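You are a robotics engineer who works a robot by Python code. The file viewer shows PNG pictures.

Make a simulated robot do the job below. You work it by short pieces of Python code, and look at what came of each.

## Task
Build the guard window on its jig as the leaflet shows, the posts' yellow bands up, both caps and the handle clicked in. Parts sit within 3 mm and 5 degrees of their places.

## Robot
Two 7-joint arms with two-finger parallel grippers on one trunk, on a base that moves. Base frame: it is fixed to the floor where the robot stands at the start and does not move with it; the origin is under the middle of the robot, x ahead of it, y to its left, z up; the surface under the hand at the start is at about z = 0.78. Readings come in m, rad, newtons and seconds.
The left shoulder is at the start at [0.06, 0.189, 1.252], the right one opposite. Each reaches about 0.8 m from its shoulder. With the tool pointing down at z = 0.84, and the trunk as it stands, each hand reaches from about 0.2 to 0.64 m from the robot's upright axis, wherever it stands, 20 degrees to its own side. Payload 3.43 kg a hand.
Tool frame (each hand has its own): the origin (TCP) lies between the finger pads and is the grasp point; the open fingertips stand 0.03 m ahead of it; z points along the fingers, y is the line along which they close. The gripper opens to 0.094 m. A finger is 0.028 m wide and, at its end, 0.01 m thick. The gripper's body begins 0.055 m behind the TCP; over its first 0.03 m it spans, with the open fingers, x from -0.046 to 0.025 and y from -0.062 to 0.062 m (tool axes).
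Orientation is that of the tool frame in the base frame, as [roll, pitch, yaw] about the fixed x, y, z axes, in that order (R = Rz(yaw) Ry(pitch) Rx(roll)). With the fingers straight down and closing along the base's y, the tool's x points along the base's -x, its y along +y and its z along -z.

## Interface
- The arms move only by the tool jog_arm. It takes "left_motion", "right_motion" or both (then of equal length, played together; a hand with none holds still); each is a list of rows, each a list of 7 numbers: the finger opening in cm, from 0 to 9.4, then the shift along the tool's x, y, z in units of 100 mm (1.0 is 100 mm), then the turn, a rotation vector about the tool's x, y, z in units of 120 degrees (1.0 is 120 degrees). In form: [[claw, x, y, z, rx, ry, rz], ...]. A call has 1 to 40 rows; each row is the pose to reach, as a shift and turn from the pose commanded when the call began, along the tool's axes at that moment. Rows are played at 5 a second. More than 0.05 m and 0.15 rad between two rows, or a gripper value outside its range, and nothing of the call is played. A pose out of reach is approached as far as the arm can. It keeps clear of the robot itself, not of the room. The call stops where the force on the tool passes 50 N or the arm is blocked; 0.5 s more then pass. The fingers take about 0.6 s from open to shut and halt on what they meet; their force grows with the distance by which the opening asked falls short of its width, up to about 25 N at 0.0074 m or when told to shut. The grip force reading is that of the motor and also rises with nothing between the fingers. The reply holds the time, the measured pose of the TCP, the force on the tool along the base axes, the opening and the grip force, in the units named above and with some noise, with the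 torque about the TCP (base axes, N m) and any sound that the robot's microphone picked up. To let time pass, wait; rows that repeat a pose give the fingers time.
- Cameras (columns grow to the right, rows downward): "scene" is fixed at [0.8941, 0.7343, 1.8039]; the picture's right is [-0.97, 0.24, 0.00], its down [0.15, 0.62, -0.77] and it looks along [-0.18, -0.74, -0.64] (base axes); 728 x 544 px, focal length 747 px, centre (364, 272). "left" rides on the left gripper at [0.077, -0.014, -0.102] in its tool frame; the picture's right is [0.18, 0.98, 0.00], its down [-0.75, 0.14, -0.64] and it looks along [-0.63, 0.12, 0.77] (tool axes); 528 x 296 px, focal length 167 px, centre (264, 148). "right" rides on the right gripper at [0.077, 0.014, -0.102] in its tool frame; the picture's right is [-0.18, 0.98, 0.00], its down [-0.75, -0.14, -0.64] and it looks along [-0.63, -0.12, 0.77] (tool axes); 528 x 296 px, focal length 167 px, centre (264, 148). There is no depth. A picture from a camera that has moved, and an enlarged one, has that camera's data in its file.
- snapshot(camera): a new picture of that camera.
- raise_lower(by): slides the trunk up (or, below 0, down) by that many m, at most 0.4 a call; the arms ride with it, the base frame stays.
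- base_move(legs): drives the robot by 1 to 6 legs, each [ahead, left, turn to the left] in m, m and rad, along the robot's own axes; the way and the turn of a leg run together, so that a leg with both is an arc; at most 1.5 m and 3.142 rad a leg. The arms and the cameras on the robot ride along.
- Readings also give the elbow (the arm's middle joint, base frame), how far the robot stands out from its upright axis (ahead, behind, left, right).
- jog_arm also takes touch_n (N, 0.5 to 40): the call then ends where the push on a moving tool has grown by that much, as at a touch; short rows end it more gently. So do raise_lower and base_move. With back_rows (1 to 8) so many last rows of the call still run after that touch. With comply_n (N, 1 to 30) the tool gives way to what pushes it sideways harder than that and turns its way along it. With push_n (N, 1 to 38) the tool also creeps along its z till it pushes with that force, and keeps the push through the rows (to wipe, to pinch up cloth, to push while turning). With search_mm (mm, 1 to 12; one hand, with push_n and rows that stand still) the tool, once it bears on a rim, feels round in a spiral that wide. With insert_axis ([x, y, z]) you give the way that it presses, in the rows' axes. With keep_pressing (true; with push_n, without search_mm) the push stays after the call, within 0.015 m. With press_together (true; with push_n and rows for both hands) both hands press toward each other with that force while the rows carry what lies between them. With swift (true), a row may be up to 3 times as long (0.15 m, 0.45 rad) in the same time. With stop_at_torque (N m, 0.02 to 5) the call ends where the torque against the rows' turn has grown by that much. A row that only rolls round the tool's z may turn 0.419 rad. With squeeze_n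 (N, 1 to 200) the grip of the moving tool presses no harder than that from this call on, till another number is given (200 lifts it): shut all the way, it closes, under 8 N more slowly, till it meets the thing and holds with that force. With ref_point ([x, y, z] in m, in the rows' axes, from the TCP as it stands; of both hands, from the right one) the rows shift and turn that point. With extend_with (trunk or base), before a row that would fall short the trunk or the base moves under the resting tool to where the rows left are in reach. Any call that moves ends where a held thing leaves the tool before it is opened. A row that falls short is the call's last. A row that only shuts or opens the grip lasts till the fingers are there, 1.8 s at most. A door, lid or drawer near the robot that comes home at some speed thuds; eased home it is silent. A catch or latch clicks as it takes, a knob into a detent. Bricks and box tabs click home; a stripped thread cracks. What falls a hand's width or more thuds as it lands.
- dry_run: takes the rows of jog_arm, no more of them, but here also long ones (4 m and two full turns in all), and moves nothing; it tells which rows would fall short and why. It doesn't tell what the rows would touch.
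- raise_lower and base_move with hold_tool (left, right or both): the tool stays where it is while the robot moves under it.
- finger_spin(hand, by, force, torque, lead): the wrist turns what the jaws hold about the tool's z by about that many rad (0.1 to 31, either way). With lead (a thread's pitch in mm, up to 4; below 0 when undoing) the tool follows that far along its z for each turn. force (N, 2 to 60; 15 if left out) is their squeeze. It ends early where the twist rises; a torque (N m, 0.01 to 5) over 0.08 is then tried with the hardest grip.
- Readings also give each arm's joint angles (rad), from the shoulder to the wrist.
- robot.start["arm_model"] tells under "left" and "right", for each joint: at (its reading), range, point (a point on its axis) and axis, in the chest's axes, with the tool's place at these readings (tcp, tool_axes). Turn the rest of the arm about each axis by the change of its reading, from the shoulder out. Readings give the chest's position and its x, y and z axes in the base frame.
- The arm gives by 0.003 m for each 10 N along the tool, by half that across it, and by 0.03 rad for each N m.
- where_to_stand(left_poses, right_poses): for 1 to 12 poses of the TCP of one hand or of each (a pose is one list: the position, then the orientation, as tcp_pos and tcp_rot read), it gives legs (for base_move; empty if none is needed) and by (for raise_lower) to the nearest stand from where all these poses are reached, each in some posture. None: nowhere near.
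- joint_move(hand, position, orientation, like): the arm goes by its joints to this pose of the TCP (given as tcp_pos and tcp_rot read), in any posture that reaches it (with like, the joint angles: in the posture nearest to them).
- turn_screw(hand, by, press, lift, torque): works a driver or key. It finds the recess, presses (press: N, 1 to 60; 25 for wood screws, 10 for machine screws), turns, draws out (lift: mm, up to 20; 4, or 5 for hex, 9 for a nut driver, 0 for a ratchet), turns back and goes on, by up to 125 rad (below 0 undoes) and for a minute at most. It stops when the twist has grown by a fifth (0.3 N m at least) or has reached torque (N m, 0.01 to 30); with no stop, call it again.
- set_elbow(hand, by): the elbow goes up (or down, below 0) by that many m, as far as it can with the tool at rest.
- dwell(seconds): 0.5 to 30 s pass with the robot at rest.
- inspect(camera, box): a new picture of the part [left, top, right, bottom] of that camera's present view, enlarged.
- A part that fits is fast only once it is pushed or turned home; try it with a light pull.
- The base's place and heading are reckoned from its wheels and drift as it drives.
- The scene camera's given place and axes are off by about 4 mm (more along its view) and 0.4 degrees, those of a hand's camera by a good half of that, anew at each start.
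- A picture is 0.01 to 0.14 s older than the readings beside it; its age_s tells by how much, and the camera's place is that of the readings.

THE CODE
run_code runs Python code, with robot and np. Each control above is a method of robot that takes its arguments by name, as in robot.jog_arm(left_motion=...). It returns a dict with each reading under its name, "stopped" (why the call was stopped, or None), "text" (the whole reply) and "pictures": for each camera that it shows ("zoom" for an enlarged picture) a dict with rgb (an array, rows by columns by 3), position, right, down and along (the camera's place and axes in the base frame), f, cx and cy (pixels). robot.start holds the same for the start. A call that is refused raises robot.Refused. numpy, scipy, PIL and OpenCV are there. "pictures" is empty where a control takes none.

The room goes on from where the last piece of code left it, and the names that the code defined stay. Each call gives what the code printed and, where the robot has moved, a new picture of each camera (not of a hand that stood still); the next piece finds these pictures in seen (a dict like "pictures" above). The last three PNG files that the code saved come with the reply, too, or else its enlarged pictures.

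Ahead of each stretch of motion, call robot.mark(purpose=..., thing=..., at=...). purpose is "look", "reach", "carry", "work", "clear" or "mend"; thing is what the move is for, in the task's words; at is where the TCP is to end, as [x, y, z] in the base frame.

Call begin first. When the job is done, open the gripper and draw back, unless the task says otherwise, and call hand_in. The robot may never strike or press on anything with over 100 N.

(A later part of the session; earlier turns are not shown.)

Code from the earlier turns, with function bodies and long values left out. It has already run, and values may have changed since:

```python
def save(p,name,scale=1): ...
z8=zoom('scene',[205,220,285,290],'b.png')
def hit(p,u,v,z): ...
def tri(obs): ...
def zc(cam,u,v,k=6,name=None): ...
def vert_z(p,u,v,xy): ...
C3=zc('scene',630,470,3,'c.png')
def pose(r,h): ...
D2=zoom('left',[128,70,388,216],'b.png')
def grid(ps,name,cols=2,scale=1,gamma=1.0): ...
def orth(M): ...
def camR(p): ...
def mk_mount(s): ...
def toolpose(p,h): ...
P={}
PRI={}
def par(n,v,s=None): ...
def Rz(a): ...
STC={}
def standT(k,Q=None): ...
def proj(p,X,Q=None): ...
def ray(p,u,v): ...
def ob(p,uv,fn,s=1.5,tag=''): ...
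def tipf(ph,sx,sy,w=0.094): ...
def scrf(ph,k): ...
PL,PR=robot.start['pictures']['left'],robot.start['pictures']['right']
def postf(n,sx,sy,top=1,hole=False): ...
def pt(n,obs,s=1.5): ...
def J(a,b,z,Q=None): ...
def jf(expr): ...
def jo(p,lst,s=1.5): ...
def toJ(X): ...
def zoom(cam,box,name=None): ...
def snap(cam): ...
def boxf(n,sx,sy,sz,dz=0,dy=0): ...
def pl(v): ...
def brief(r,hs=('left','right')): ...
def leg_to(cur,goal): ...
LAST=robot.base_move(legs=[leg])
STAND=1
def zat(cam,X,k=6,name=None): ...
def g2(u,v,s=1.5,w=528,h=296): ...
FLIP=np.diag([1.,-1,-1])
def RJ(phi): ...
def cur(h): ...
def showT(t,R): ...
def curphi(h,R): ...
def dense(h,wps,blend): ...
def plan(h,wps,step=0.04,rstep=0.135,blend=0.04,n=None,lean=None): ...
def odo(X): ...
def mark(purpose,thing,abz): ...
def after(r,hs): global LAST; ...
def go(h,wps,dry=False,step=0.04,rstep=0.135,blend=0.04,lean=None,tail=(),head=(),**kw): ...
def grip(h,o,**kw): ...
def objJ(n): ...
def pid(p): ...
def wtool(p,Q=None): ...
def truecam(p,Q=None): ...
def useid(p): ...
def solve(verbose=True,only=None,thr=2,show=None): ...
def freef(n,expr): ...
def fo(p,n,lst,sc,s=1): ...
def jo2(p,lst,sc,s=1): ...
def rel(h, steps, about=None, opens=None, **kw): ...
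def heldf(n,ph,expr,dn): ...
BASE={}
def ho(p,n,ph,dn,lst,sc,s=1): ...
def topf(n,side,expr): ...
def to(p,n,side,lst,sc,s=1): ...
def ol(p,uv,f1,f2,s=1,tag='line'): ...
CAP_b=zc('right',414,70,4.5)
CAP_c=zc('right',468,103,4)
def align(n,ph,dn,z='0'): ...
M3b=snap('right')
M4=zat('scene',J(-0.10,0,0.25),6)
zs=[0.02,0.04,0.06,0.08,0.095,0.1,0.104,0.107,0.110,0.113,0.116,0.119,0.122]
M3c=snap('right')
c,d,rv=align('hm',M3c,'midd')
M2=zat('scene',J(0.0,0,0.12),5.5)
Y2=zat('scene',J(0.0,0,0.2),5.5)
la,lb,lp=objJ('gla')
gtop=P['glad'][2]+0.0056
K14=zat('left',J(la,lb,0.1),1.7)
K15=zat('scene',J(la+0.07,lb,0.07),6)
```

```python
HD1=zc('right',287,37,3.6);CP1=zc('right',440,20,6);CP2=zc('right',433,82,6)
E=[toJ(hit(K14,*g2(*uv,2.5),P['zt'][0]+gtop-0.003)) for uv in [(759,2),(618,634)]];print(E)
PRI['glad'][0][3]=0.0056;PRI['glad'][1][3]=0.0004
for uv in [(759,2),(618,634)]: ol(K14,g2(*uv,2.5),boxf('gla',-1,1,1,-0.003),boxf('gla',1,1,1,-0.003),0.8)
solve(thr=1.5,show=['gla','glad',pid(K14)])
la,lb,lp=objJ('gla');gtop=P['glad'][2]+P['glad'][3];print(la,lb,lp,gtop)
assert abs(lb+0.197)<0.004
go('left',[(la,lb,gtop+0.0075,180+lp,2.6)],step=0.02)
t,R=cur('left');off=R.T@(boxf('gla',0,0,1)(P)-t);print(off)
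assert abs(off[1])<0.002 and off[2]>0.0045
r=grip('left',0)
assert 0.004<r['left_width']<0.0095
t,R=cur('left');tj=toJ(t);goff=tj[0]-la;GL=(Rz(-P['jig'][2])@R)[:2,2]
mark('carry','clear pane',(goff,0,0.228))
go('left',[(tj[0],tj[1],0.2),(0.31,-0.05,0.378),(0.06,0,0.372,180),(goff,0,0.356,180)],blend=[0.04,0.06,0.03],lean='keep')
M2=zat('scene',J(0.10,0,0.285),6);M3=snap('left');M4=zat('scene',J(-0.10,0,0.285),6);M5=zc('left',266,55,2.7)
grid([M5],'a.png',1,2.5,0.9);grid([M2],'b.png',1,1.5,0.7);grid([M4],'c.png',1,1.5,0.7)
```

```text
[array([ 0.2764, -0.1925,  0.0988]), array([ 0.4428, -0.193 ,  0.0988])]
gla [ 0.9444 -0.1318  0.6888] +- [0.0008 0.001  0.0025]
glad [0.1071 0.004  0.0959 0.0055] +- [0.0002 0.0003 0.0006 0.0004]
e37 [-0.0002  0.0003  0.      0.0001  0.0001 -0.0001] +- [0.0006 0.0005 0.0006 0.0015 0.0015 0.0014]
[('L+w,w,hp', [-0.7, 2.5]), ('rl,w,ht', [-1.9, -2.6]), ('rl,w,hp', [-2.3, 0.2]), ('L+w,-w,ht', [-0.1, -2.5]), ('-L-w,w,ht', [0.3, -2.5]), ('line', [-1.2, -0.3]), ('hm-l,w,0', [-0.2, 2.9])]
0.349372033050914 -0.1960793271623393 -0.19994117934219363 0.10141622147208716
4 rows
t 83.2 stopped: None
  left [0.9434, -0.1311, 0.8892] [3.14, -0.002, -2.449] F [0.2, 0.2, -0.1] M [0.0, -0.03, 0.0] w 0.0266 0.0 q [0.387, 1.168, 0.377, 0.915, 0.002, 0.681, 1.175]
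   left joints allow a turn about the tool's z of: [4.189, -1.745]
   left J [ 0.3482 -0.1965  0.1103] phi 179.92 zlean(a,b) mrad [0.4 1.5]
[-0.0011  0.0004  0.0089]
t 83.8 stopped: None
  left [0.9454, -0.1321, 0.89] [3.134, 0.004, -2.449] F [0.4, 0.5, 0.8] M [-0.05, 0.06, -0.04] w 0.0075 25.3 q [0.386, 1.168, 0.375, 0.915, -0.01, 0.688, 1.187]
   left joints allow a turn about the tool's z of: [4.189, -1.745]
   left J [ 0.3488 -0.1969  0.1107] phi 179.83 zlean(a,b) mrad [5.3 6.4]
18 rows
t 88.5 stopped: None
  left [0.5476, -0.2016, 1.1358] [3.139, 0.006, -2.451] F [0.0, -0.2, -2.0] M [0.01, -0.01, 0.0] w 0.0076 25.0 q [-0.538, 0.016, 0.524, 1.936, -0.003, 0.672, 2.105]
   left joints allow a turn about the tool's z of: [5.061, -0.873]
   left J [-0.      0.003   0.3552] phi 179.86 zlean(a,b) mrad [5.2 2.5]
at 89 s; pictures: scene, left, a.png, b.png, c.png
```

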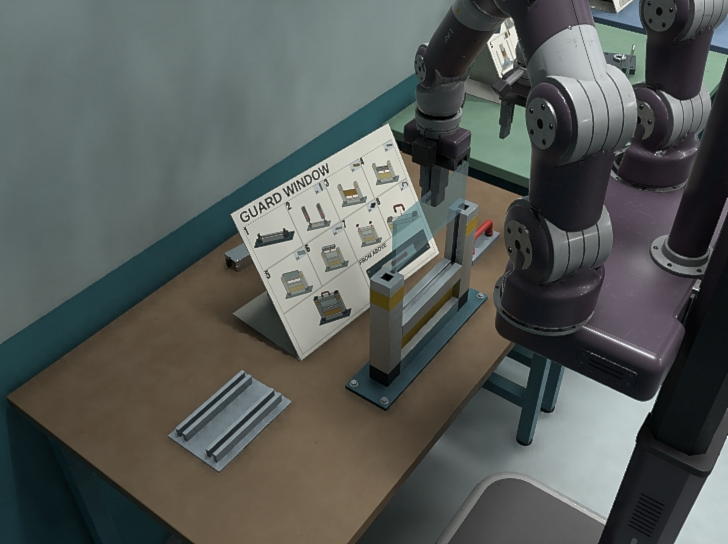

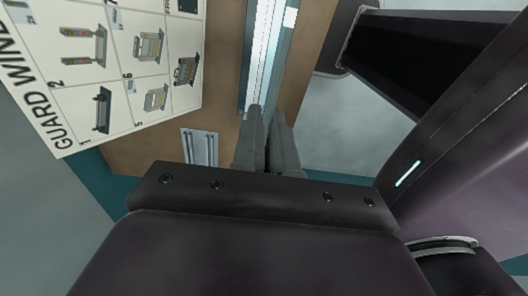

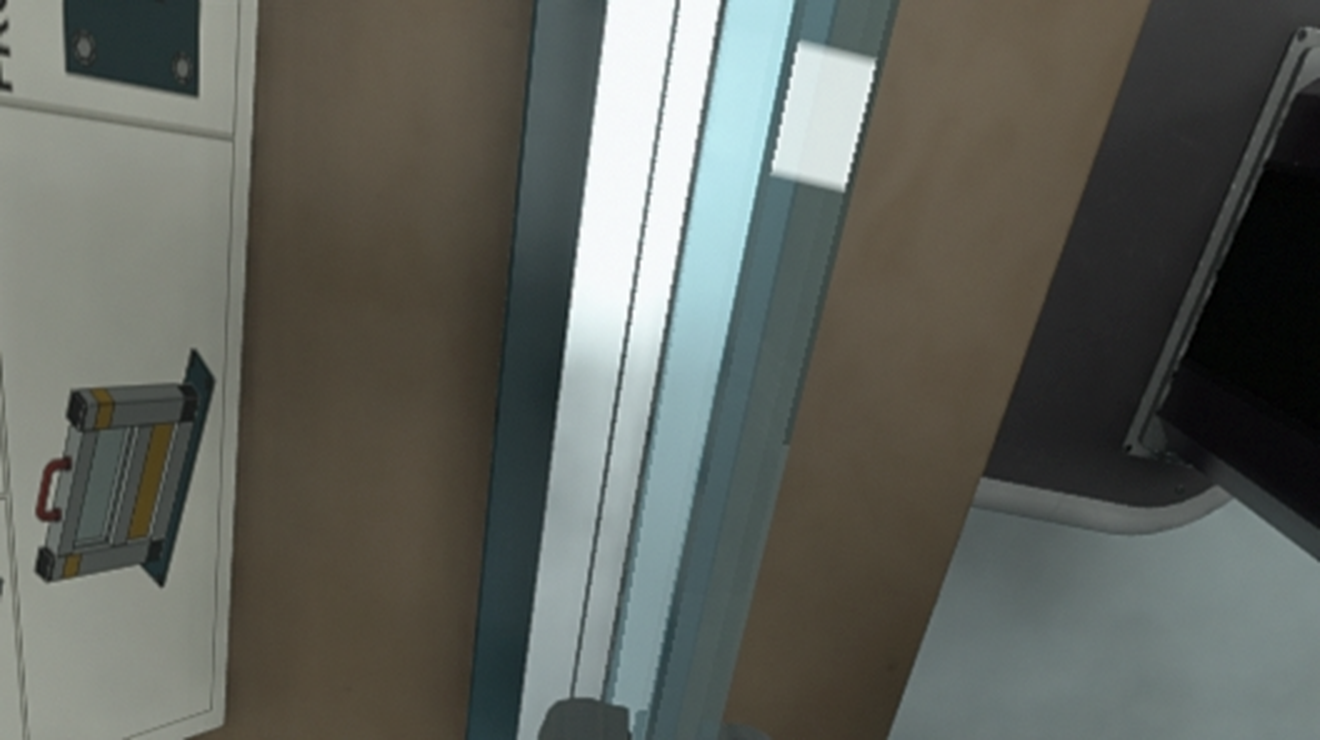

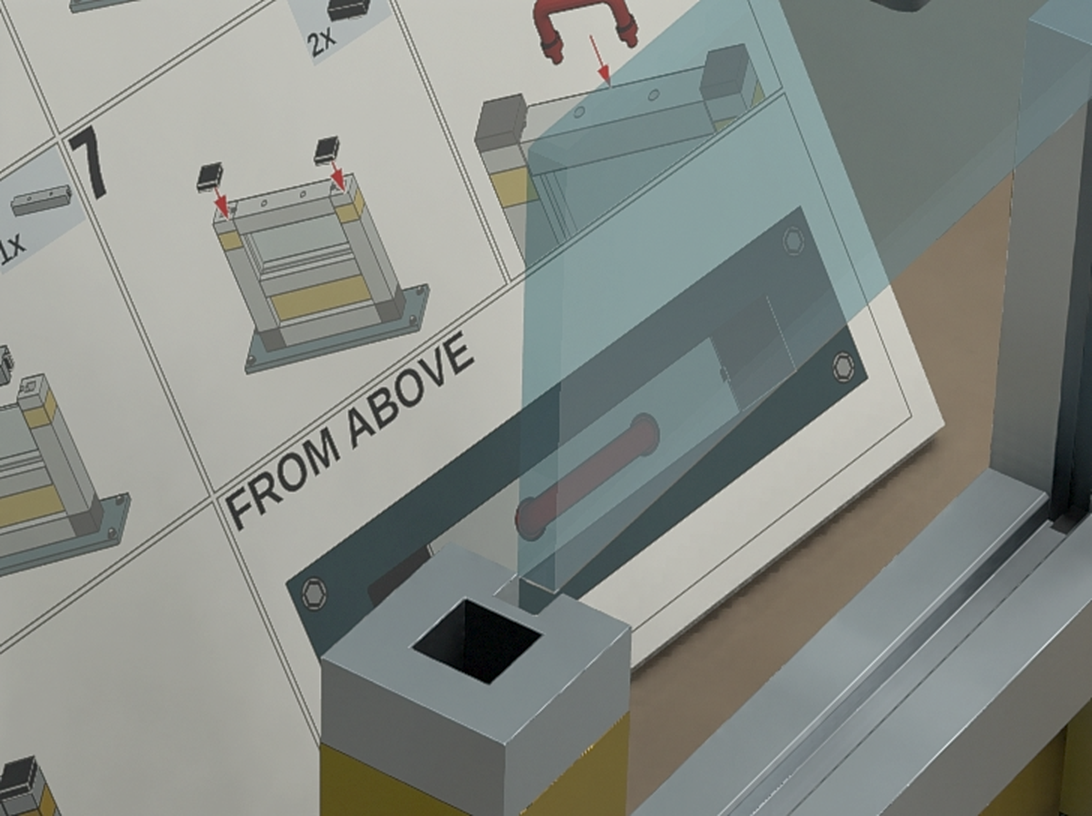

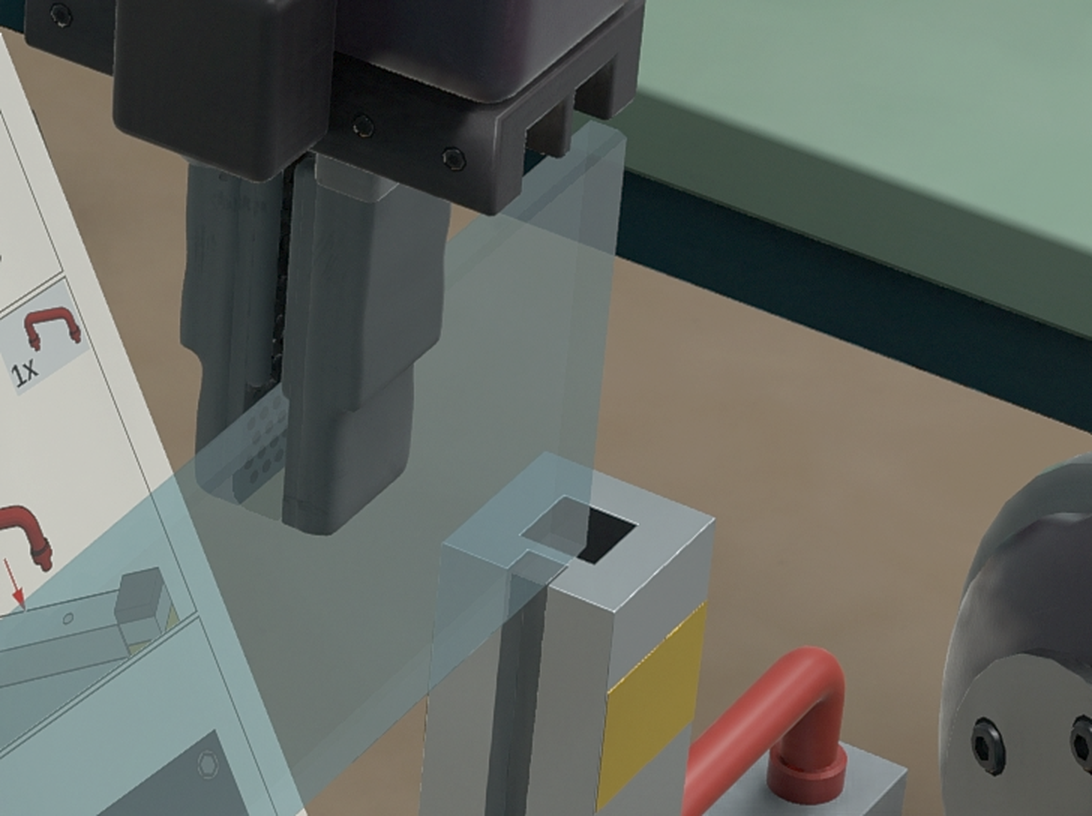

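```python
BASE['hg']=(Rz(np.pi)@FLIP).T
par('hg',[-goff,0,P['glad'][3]-tj[2],0,0.004,0],[.0015,.0003,.001,.002,.01,.0015]);useid(M3)
ho(M2,'hg',M3,'glad',[((527,152),'l,-w,H-.003'),((565,167),'l,w,H-.003'),((555,594),'l,w,0'),((517,577),'l,-w,0')],1.5)
ho(M4,'hg',M3,'glad',[((626,141),'-l,w,H-.003'),((587,546),'-l,w,0')],1.5)
for uv,e in [((901,2),'w,H-.003'),((722,738),'w,H-.003')]:
    ol(M5,g2(*uv,2.5),heldf('hg',M3,'l,'+e,'glad'),heldf('hg',M3,'-l,'+e,'glad'),0.8)
par('midp',[0,0,0.1302],[.0007,.0007,.0007])
for uv in [(607,2),(517,738)]: ol(M5,g2(*uv,2.5),jf("0.1,Q['midp'][0]-Q['midd'][1],Q['midp'][2]"),jf("-0.1,Q['midp'][1]-Q['midd'][1],Q['midp'][2]"),0.6)
to(M2,'tL3',1,[((322,657),'w,-w'),((505,744),'w,w'),((632,628),'-w,w'),((448,544),'-w,-w'),((411,648),'h,-h'),((488,685),'h,h'),((543,635),'-h,h'),((466,599),'-h,-h')],1.5)
to(M4,'tR3',-1,[((443,544),'w,-w'),((614,611),'w,w'),((716,518),'-w,w'),((546,451),'-w,-w'),((520,535),'h,-h'),((595,564),'h,h'),((638,525),'-h,h'),((565,495),'-h,-h')],1.5)
TL,TR='tL3','tR3'
solve(thr=1.8,show=['hg','glad','tL3','tR3','midp',pid(M3)])
c,d,rv=align('hg',M3,'glad')
assert np.abs(d[:2]).max()<0.006
r=rel('left',[(d[0]*0.7,d[1]*0.7,-0.001,*(rv*0.7)),(d[0]*0.8,d[1]*0.8,-0.0025,*(rv*0.8))],about=c)
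M2=zat('scene',J(0.10,0,0.285),6);M3b=snap('left');M4=zat('scene',J(-0.10,0,0.285),6)
grid([M2],'b.png',1,1.5,0.7);grid([M4],'c.png',1,1.5,0.7)
align('hg',M3b,'glad')
print(proj(M2,heldf('hg',M3b,'l,w,0','glad')(P))*1.5,proj(M4,heldf('hg',M3b,'-l,w,0','glad')(P))*1.5)
```

```text
glad [0.1072 0.004  0.0967 0.0054] +- [0.0002 0.0001 0.0003 0.0004]
hg [-0.0002  0.0003 -0.1043  0.0006  0.0051  0.0003] +- [0.0008 0.0002 0.0007 0.0016 0.0024 0.0012]
e40 [-0.0003  0.0001  0.0002  0.0008  0.0009 -0.    ] +- [0.0005 0.0005 0.0006 0.0014 0.0014 0.0012]
midp [-0.0001 -0.0001  0.1302] +- [0.0005 0.0005 0.0007]
tL3 [-0.0005 -0.0003 -0.0002] +- [0.0003 0.0002 0.0054]
tR3 [-0.0004 -0.0004 -0.005 ] +- [0.0003 0.0002 0.006 ]
[('L+w,-w,ht', [-0.1, -2.5]), ('-L-w,w,ht', [0.3, -2.6]), ('hm-l,w,0', [-0.2, 2.9])]
ends [0.1073 0.0038 0.2513] [-0.107   0.0042  0.2513] grooves [ 0.1035 -0.0002  0.2442] [-0.1044 -0.0005  0.2442] shift [-0.0006 -0.0044 -0.0071] turn [-0.0044 -0.0002  0.0033]
t 89.5 stopped: None
  left [0.5498, -0.2052, 1.1332] [3.139, 0.006, -2.451] F [-0.1, -0.7, -2.4] M [-0.01, -0.01, -0.05] w 0.0076 24.9 q [-0.532, 0.03, 0.524, 1.923, -0.003, 0.667, 2.098]
   left joints allow a turn about the tool's z of: [5.061, -0.873]
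   left J [-0.0008 -0.0004  0.3534] phi 179.84 zlean(a,b) mrad [5.1 2.9]
ends [ 0.1066 -0.0001  0.2491] [-0.1077  0.0004  0.2491] grooves [ 0.1035 -0.0002  0.2442] [-0.1044 -0.0005  0.2442] shift [ 0.0001 -0.0006 -0.0049] turn [-0.0036 -0.      0.0038]
[537.7611 591.9029] [570.7514 548.0967]
at 90 s; pictures: scene, left, b.png, c.png
```

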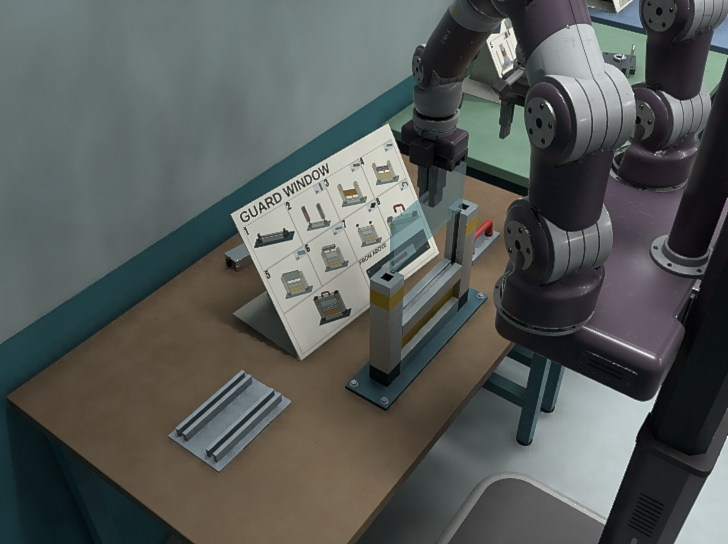

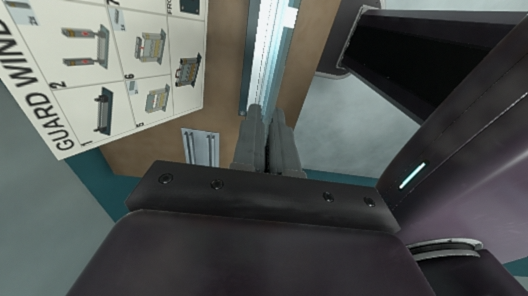

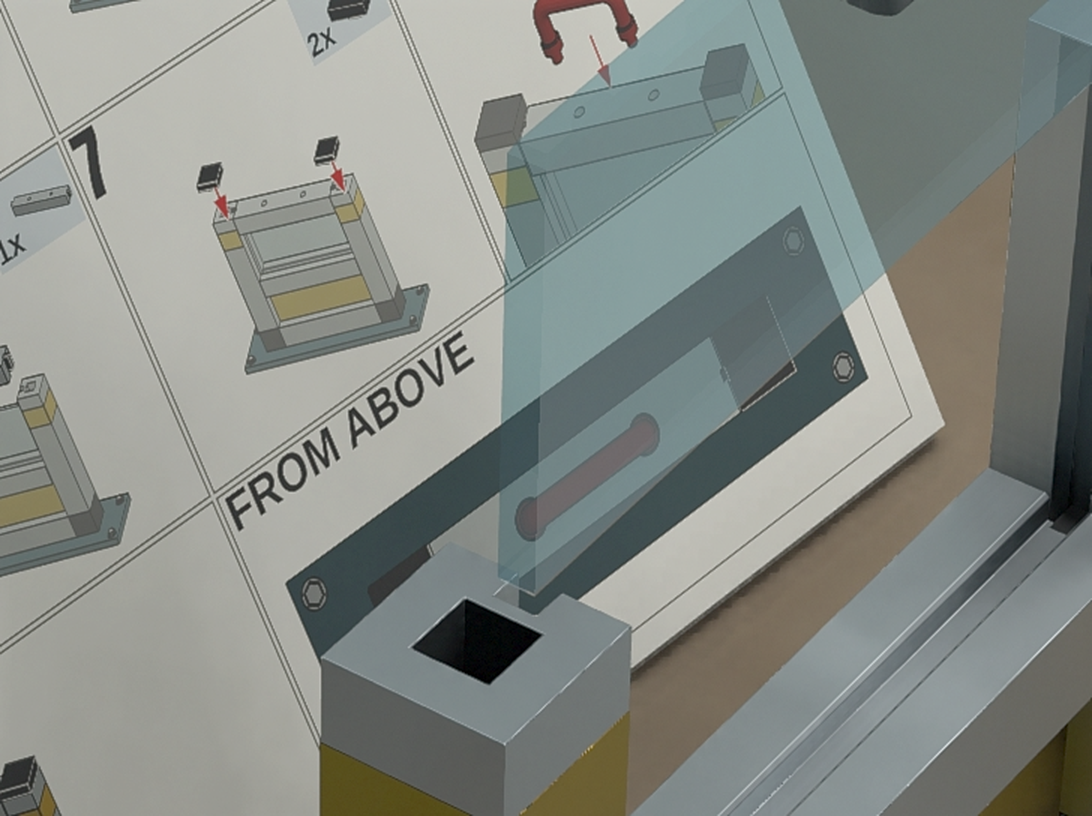

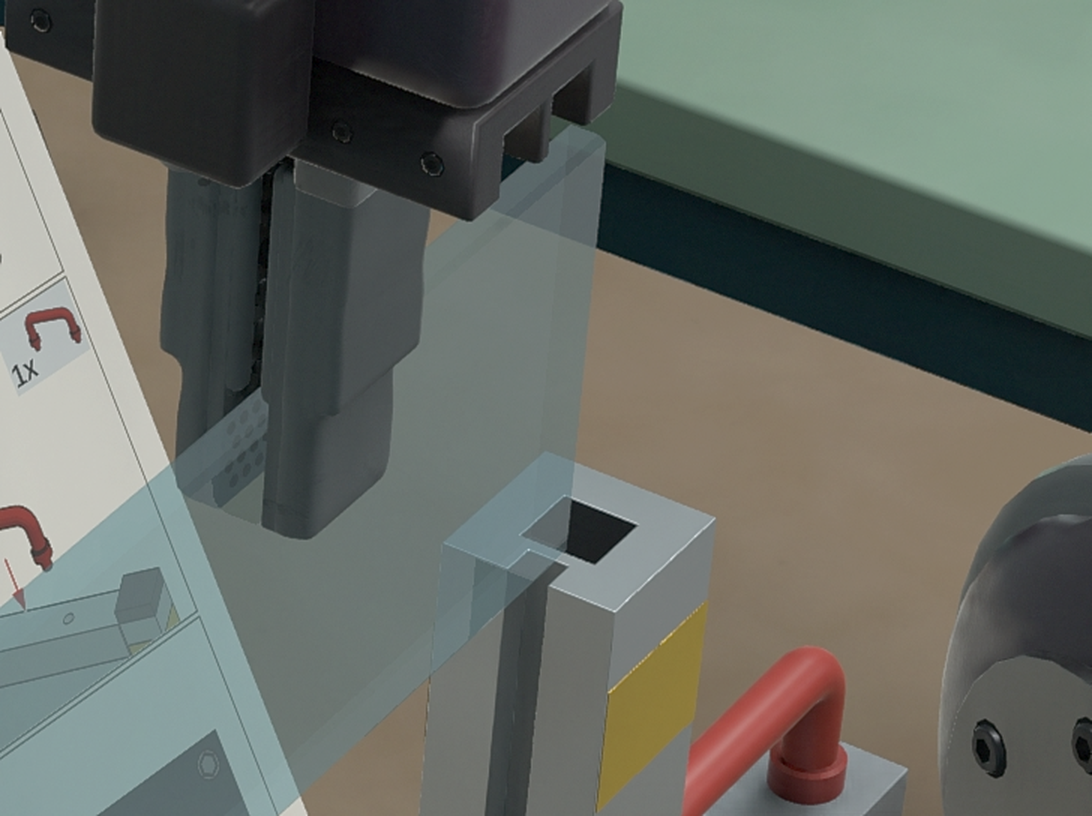

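```python
useid(M3b)
ho(M2,'hg',M3b,'glad',[((507,152),'l,-w,H-.003'),((535,595),'l,w,0'),((498,578),'l,-w,0')],1.5)
ho(M4,'hg',M3b,'glad',[((606,145),'-l,w,H-.003'),((567,549),'-l,w,0')],1.5)
solve(False);c,d,rv=align('hg',M3b,'glad')
assert np.abs(d[:2]).max()<0.0015
rv=rv*0.5;D=c[2]-0.125
zs=[0.002,0.004,0.006,0.009,0.012,0.016,0.03,0.05,0.07,0.09,D-0.014]+[D+x for x in (-0.009,-0.005,-0.002,0.001,0.004,0.007,0.010)]
r=rel('left',[(d[0]*0.7,d[1]*0.7,-z,*rv) for z in zs],about=c,touch_n=7)
M3c=snap('left');c,d,rv=align('hg',M3c,'glad')
M2=zat('scene',J(0.0,0,0.2),5);grid([M2],'b.png',1,1.5,0.7)
```

```text
ends [ 0.1074 -0.0002  0.2491] [-0.1069  0.0001  0.2489] grooves [ 0.1035 -0.0002  0.2442] [-0.1044 -0.0005  0.2442] shift [-0.0007 -0.0003 -0.0048] turn [-0.0042  0.0006  0.0028]
t 96.1 stopped: stopped in row 16 (left hand): the force on the tool changed by as much as was asked; the commanded pose now lies on the row's line, as far along as the tool got
  left [0.5512, -0.2045, 1.0098] [-3.139, 0.003, -2.449] F [-1.1, 1.0, -1.4] M [0.0, 0.03, -0.02] w 0.0076 25.1 q [-0.531, 0.286, 0.714, 1.838, -0.017, 0.3, 2.112]
   left joints allow a turn about the tool's z of: [5.061, -0.873] | stopped in row 16 (left hand): the force on the tool changed by as much as was asked; the commanded pose now lies on the row's line, as far along as the tool got
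   left J [-0.0001 -0.0011  0.2308] phi 179.91 zlean(a,b) mrad [ 7.1 -3.2]
ends [ 0.1079 -0.0013  0.1268] [-0.1063 -0.0011  0.1263] grooves [ 0.1035 -0.0002  0.2442] [-0.1044 -0.0005  0.2442] shift [-0.0013  0.0008  0.1177] turn [0.0022 0.0023 0.0023]
at 96 s; pictures: scene, left, b.png
```

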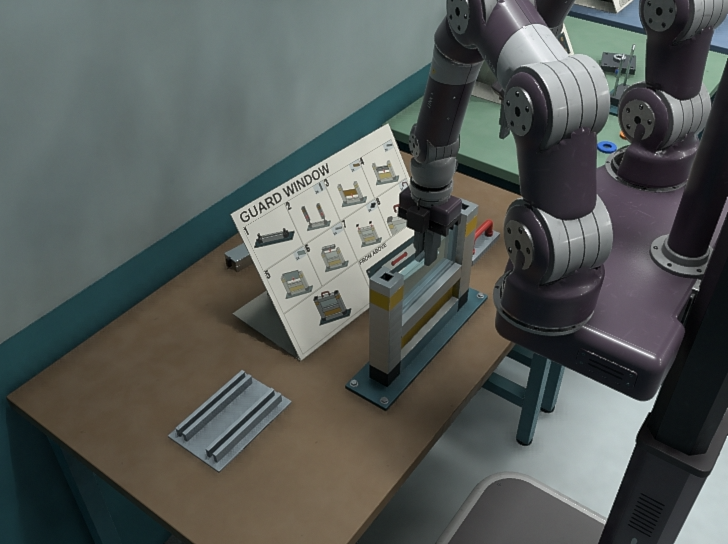

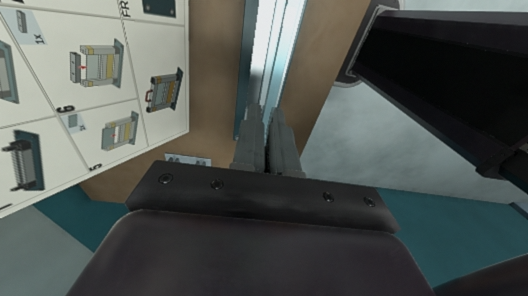

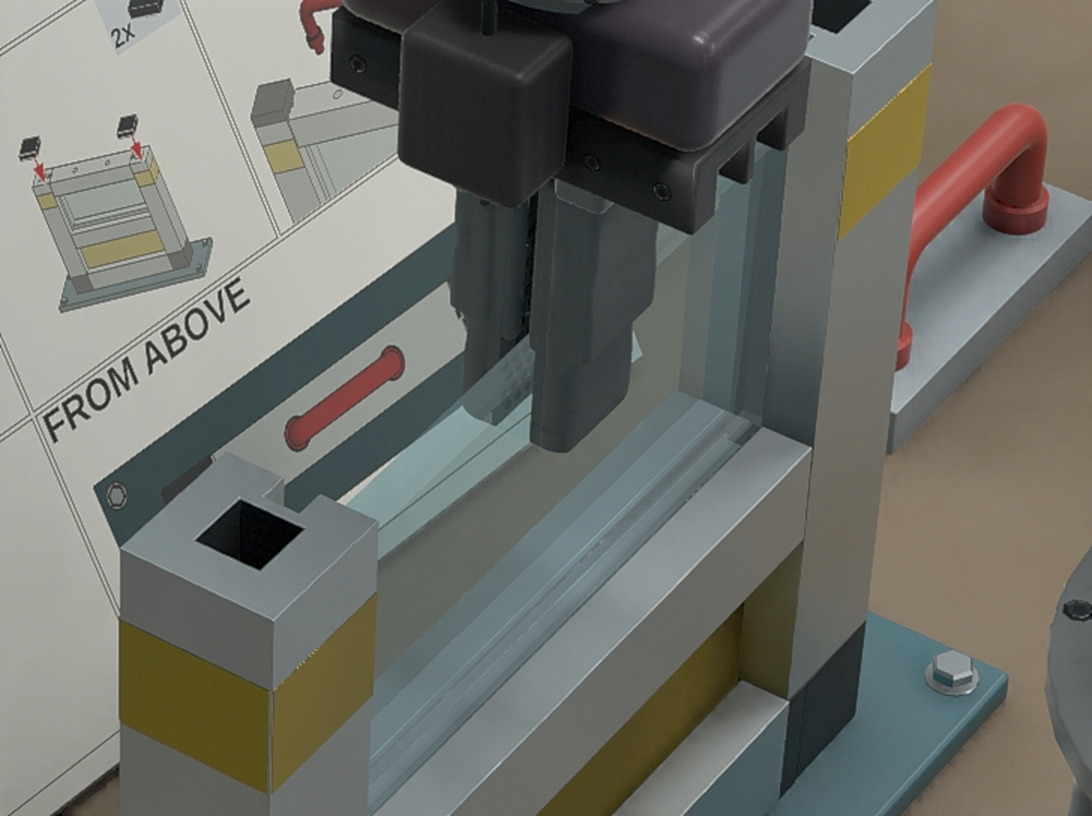

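```python
zt=P['zt'][0]
for n,(u,v,z) in dict(fb=(301,408,0),ft=(292,325,0.0293),bt=(205,260,0.0293),ft2=(396,268,0.0293),bt2=(355,180,0.0293)).items(): print(n,toJ(hit(z8,u,v,zt+z)))
def hitJ(p,u,v,axis,val):
    o,d=ray(p,u,v);oj=toJ(o);dj=toJ(o+d)-oj;return oj+dj*(val-oj[axis])/dj[axis]
print('side stretcher',hitJ(D2,245,103,0,0.49),hitJ(D2,186,130,0,0.49))
for uv in [(113,2),(187,104),(243,168)]:
    print('seen under table up to',[hitJ(PL,*uv,2,z-0.78) for z in (0.1,0.2,0.35)])
print('scene stretcher',hitJ(C3,112,128,0,-0.47),hitJ(C3,0,78,0,-0.47),hitJ(C3,120,78,0,-0.51))
grid([PL],'a.png',1,2.5,0.6)
Bz=zoom('left',[330,0,528,112]);grid([Bz],'b.png',1,2,0.6)
```

```text
fb [ 0.0606 -0.4234  0.    ]
ft [ 0.06   -0.4227  0.0293]
bt [ 0.0538 -0.4612  0.0293]
ft2 [ 0.0256 -0.4168  0.0293]
bt2 [ 0.0039 -0.4525  0.0293]
side stretcher [ 0.49    0.0117 -0.6392] [ 0.49   -0.2472 -0.659 ]
seen under table up to [array([-0.3461, -0.219 , -0.68  ]), array([-0.3108, -0.1605, -0.58  ]), array([-0.2578, -0.0729, -0.43  ])]
seen under table up to [array([ 0.2  , -0.295, -0.68 ]), array([ 0.1832, -0.2293, -0.58  ]), array([ 0.1581, -0.1308, -0.43  ])]
seen under table up to [array([ 0.8973, -0.3105, -0.68  ]), array([ 0.8141, -0.2434, -0.58  ]), array([ 0.6892, -0.1426, -0.43  ])]
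scene stretcher [-0.47    0.0656 -0.6049] [-0.47   -0.0513 -0.615 ] [-0.51    0.05   -0.5829]
at 96 s; pictures: a.png, b.png
```

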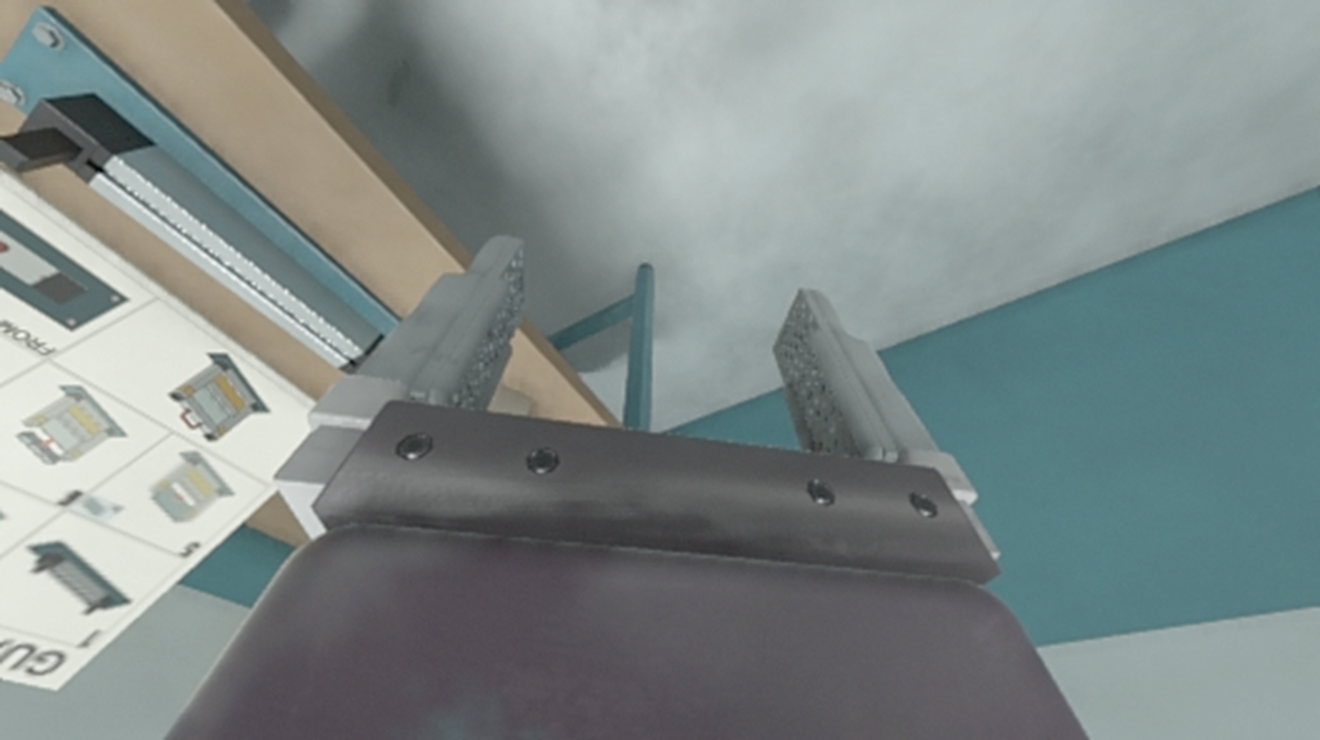

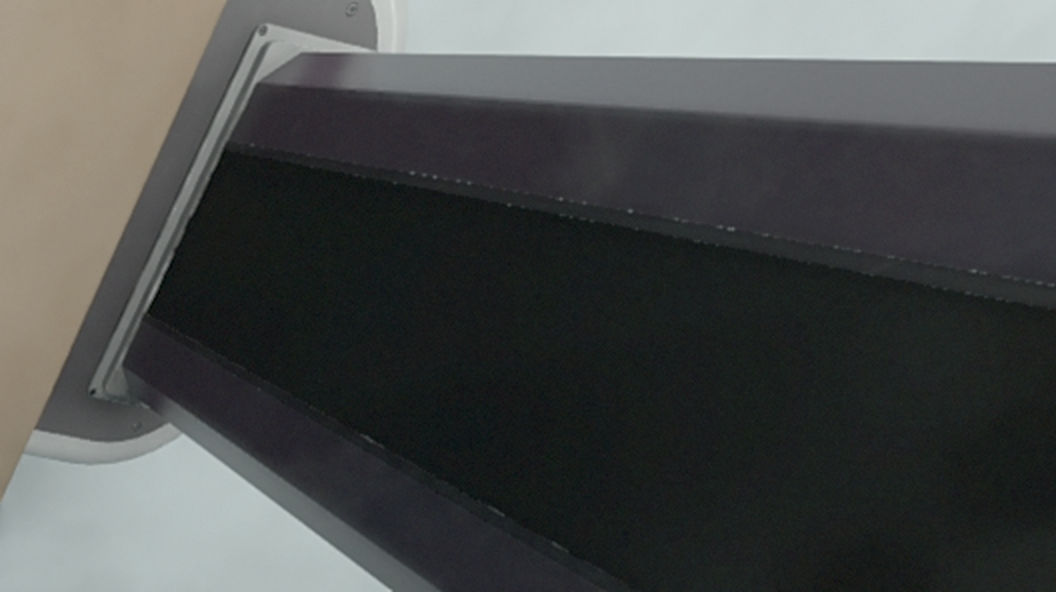

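```python
x,y,th=LAST['robot x, y, heading']
o1,d1=ray(C3,556,314);o2,d2=ray(Bz,263/2,31/2);o2=Rz(-th)@(o2-[x,y,0]);d2=Rz(-th)@d2
A=2*np.eye(3)-np.outer(d1,d1)-np.outer(d2,d2);X=np.linalg.solve(A,o1-d1*(d1@o1)+o2-d2*(d2@o2));print('column foot screw (robot frame)',X,np.linalg.norm(np.cross(X-o1,d1)))
print('base front',hit(C3,197,420,X[2]-0.02),hit(C3,140,475,0.08))
mark('clear','clear pane',(0.02,-0.12,0.34))
go('left',[(0.0,-0.001,0.31,180,3.2),(0.02,-0.12,0.34,174,6.5)],head=(2.6,2.6),blend=0.03)
Y3=zat('scene',J(0.0,0,0.21),5);grid([Y3],'b.png',1,1.5,0.7)
print(LAST['chest position'])
```

```text
column foot screw (robot frame) [-0.0893 -0.127   0.2544] 0.0009010895749312089
base front [ 0.2265 -0.1189  0.2344] [ 0.2304 -0.1661  0.08  ]
9 rows
t 98.7 stopped: None
  left [0.6455, -0.285, 1.1192] [3.136, -0.005, -2.546] F [0.3, -0.9, 0.3] M [0.02, 0.01, 0.03] w 0.0649 0.1 q [-0.333, 0.365, 0.431, 1.548, 0.005, 0.799, 1.798]
   left joints allow a turn about the tool's z of: [4.712, -1.222]
   left J [ 0.0211 -0.1222  0.3401] phi 174.33 zlean(a,b) mrad [-2.2  4.7]
[0.3154, 0.0257, 1.2539]
at 99 s; pictures: scene, left, b.png
```

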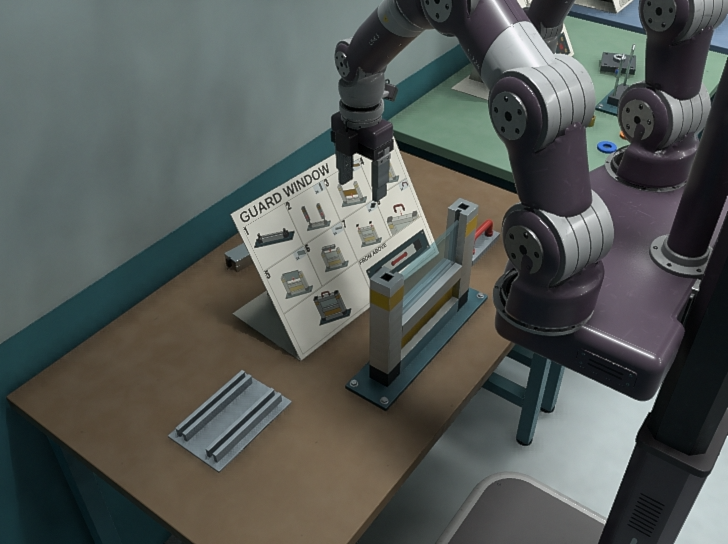

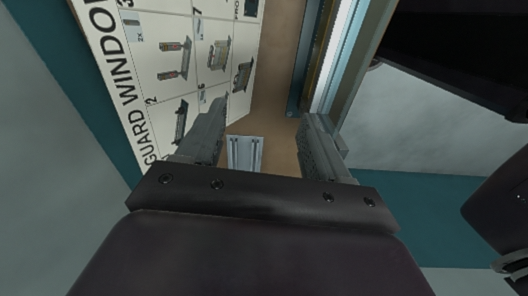

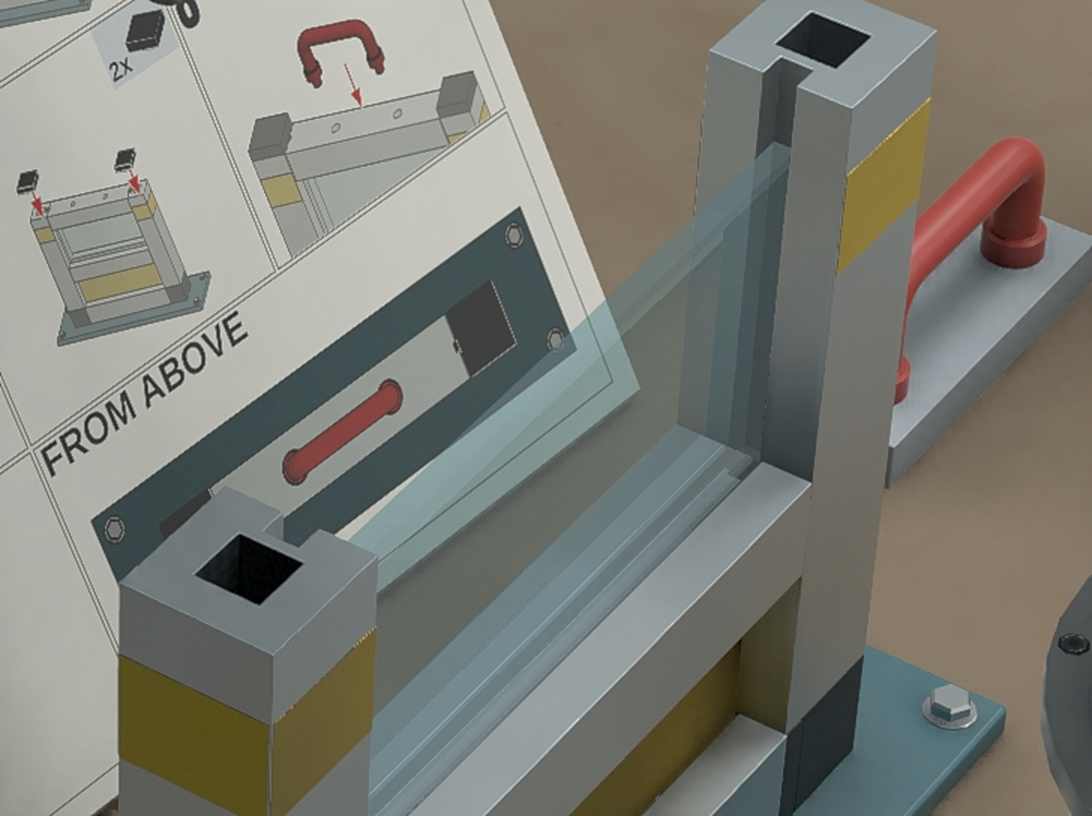

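```python
print('glass top',hitJ(Y3,336/1.5,535/1.5,1,-0.003),hitJ(Y3,775/1.5,141/1.5,1,-0.003))
def drive(a,b):
    global LAST,STAND
    g=odo(J(a,b,0));cur_=np.array(LAST['robot x, y, heading']);leg=leg_to(cur_,[g[0],g[1],cur_[2]]);print(leg)
    LAST=robot.base_move(legs=[leg]);brief(LAST);print(LAST['robot x, y, heading'],LAST['chest position'])
    c=np.array([*LAST['robot x, y, heading'][:2],0]);Rs,ts=standT(STAND);s=Rs@c+ts-c;yaw=P['st%d'%STAND][2]
    STAND+=1;STC[STAND]=c;par('st%d'%STAND,[s[0],s[1],yaw],[0.003,0.003,0.005])
    for h in ('left','right'): print(h,showT(*cur(h)))
mark('reach','top rail',(-0.04,-0.425,0.036))
drive(-0.10,0.14)
```

```text
glass top [ 0.0821 -0.003   0.2268] [-0.1052 -0.003   0.2221]
[0.18960102547017255, -0.06618762910071646, 0.0]
t 100.8 stopped: None
  left [0.714, -0.4661, 1.1196] [3.138, -0.003, -2.546] F [0.3, 0.6, -0.3] M [-0.01, 0.04, -0.01] w 0.0649 0.0 q [-0.335, 0.363, 0.431, 1.552, 0.005, 0.796, 1.799]
  right [0.3659, -0.5965, 1.087] [3.142, -0.003, 0.688] F [0.4, 1.0, 0.4] M [-0.02, 0.03, 0.06] w 0.0614 0.0 q [0.393, 0.089, 0.536, 2.063, 0.007, 0.454, 1.182]
   
[0.3836, -0.1578, -0.873] [0.3843, -0.1564, 1.2541]
left J [-0.041  -0.3054  0.339 ] phi 174.39 zlean(a,b) mrad [-2.2  2.7]
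right J [-0.3932 -0.1829  0.3069] phi -0.35 zlean(a,b) mrad [ 2.2 -0.3]
at 101 s; pictures: scene, right, left
```

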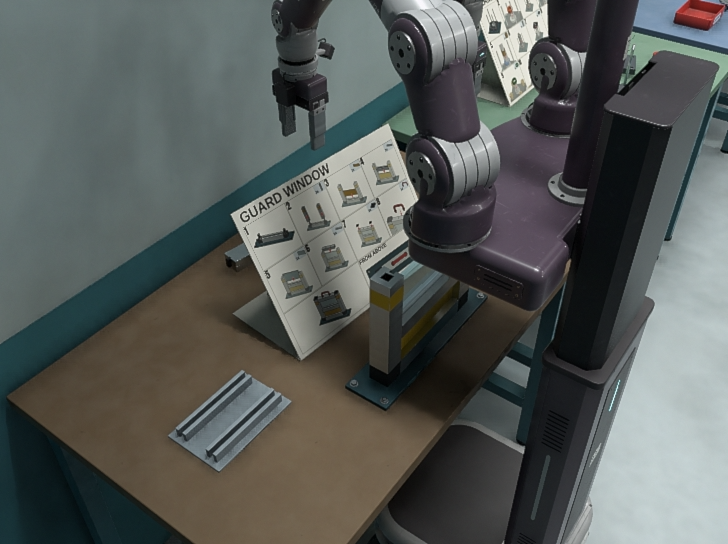

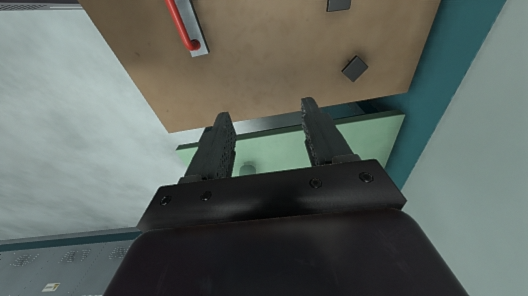

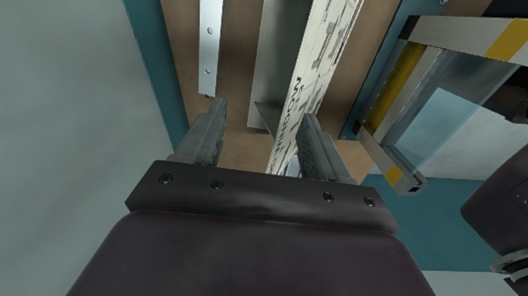

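```python
T1=zc('left',210,55,2.7);T2=zc('left',425,165,4.5);T3=zc('left',470,60,4);T4=zc('right',355,68,6)
grid([T1,T2,T3,T4],'a.png',2,1.5,0.7)
PL2=snap('left');PR2=snap('right')
T5=zat('scene',cur('left')[0]+[0,0,0.02],6,'b.png')
grid([CP2,CP1,CAP_b,CAP_c],'c.png',2,1.5,0.6)
```

```text
at 101 s; pictures: a.png, b.png, c.png
```

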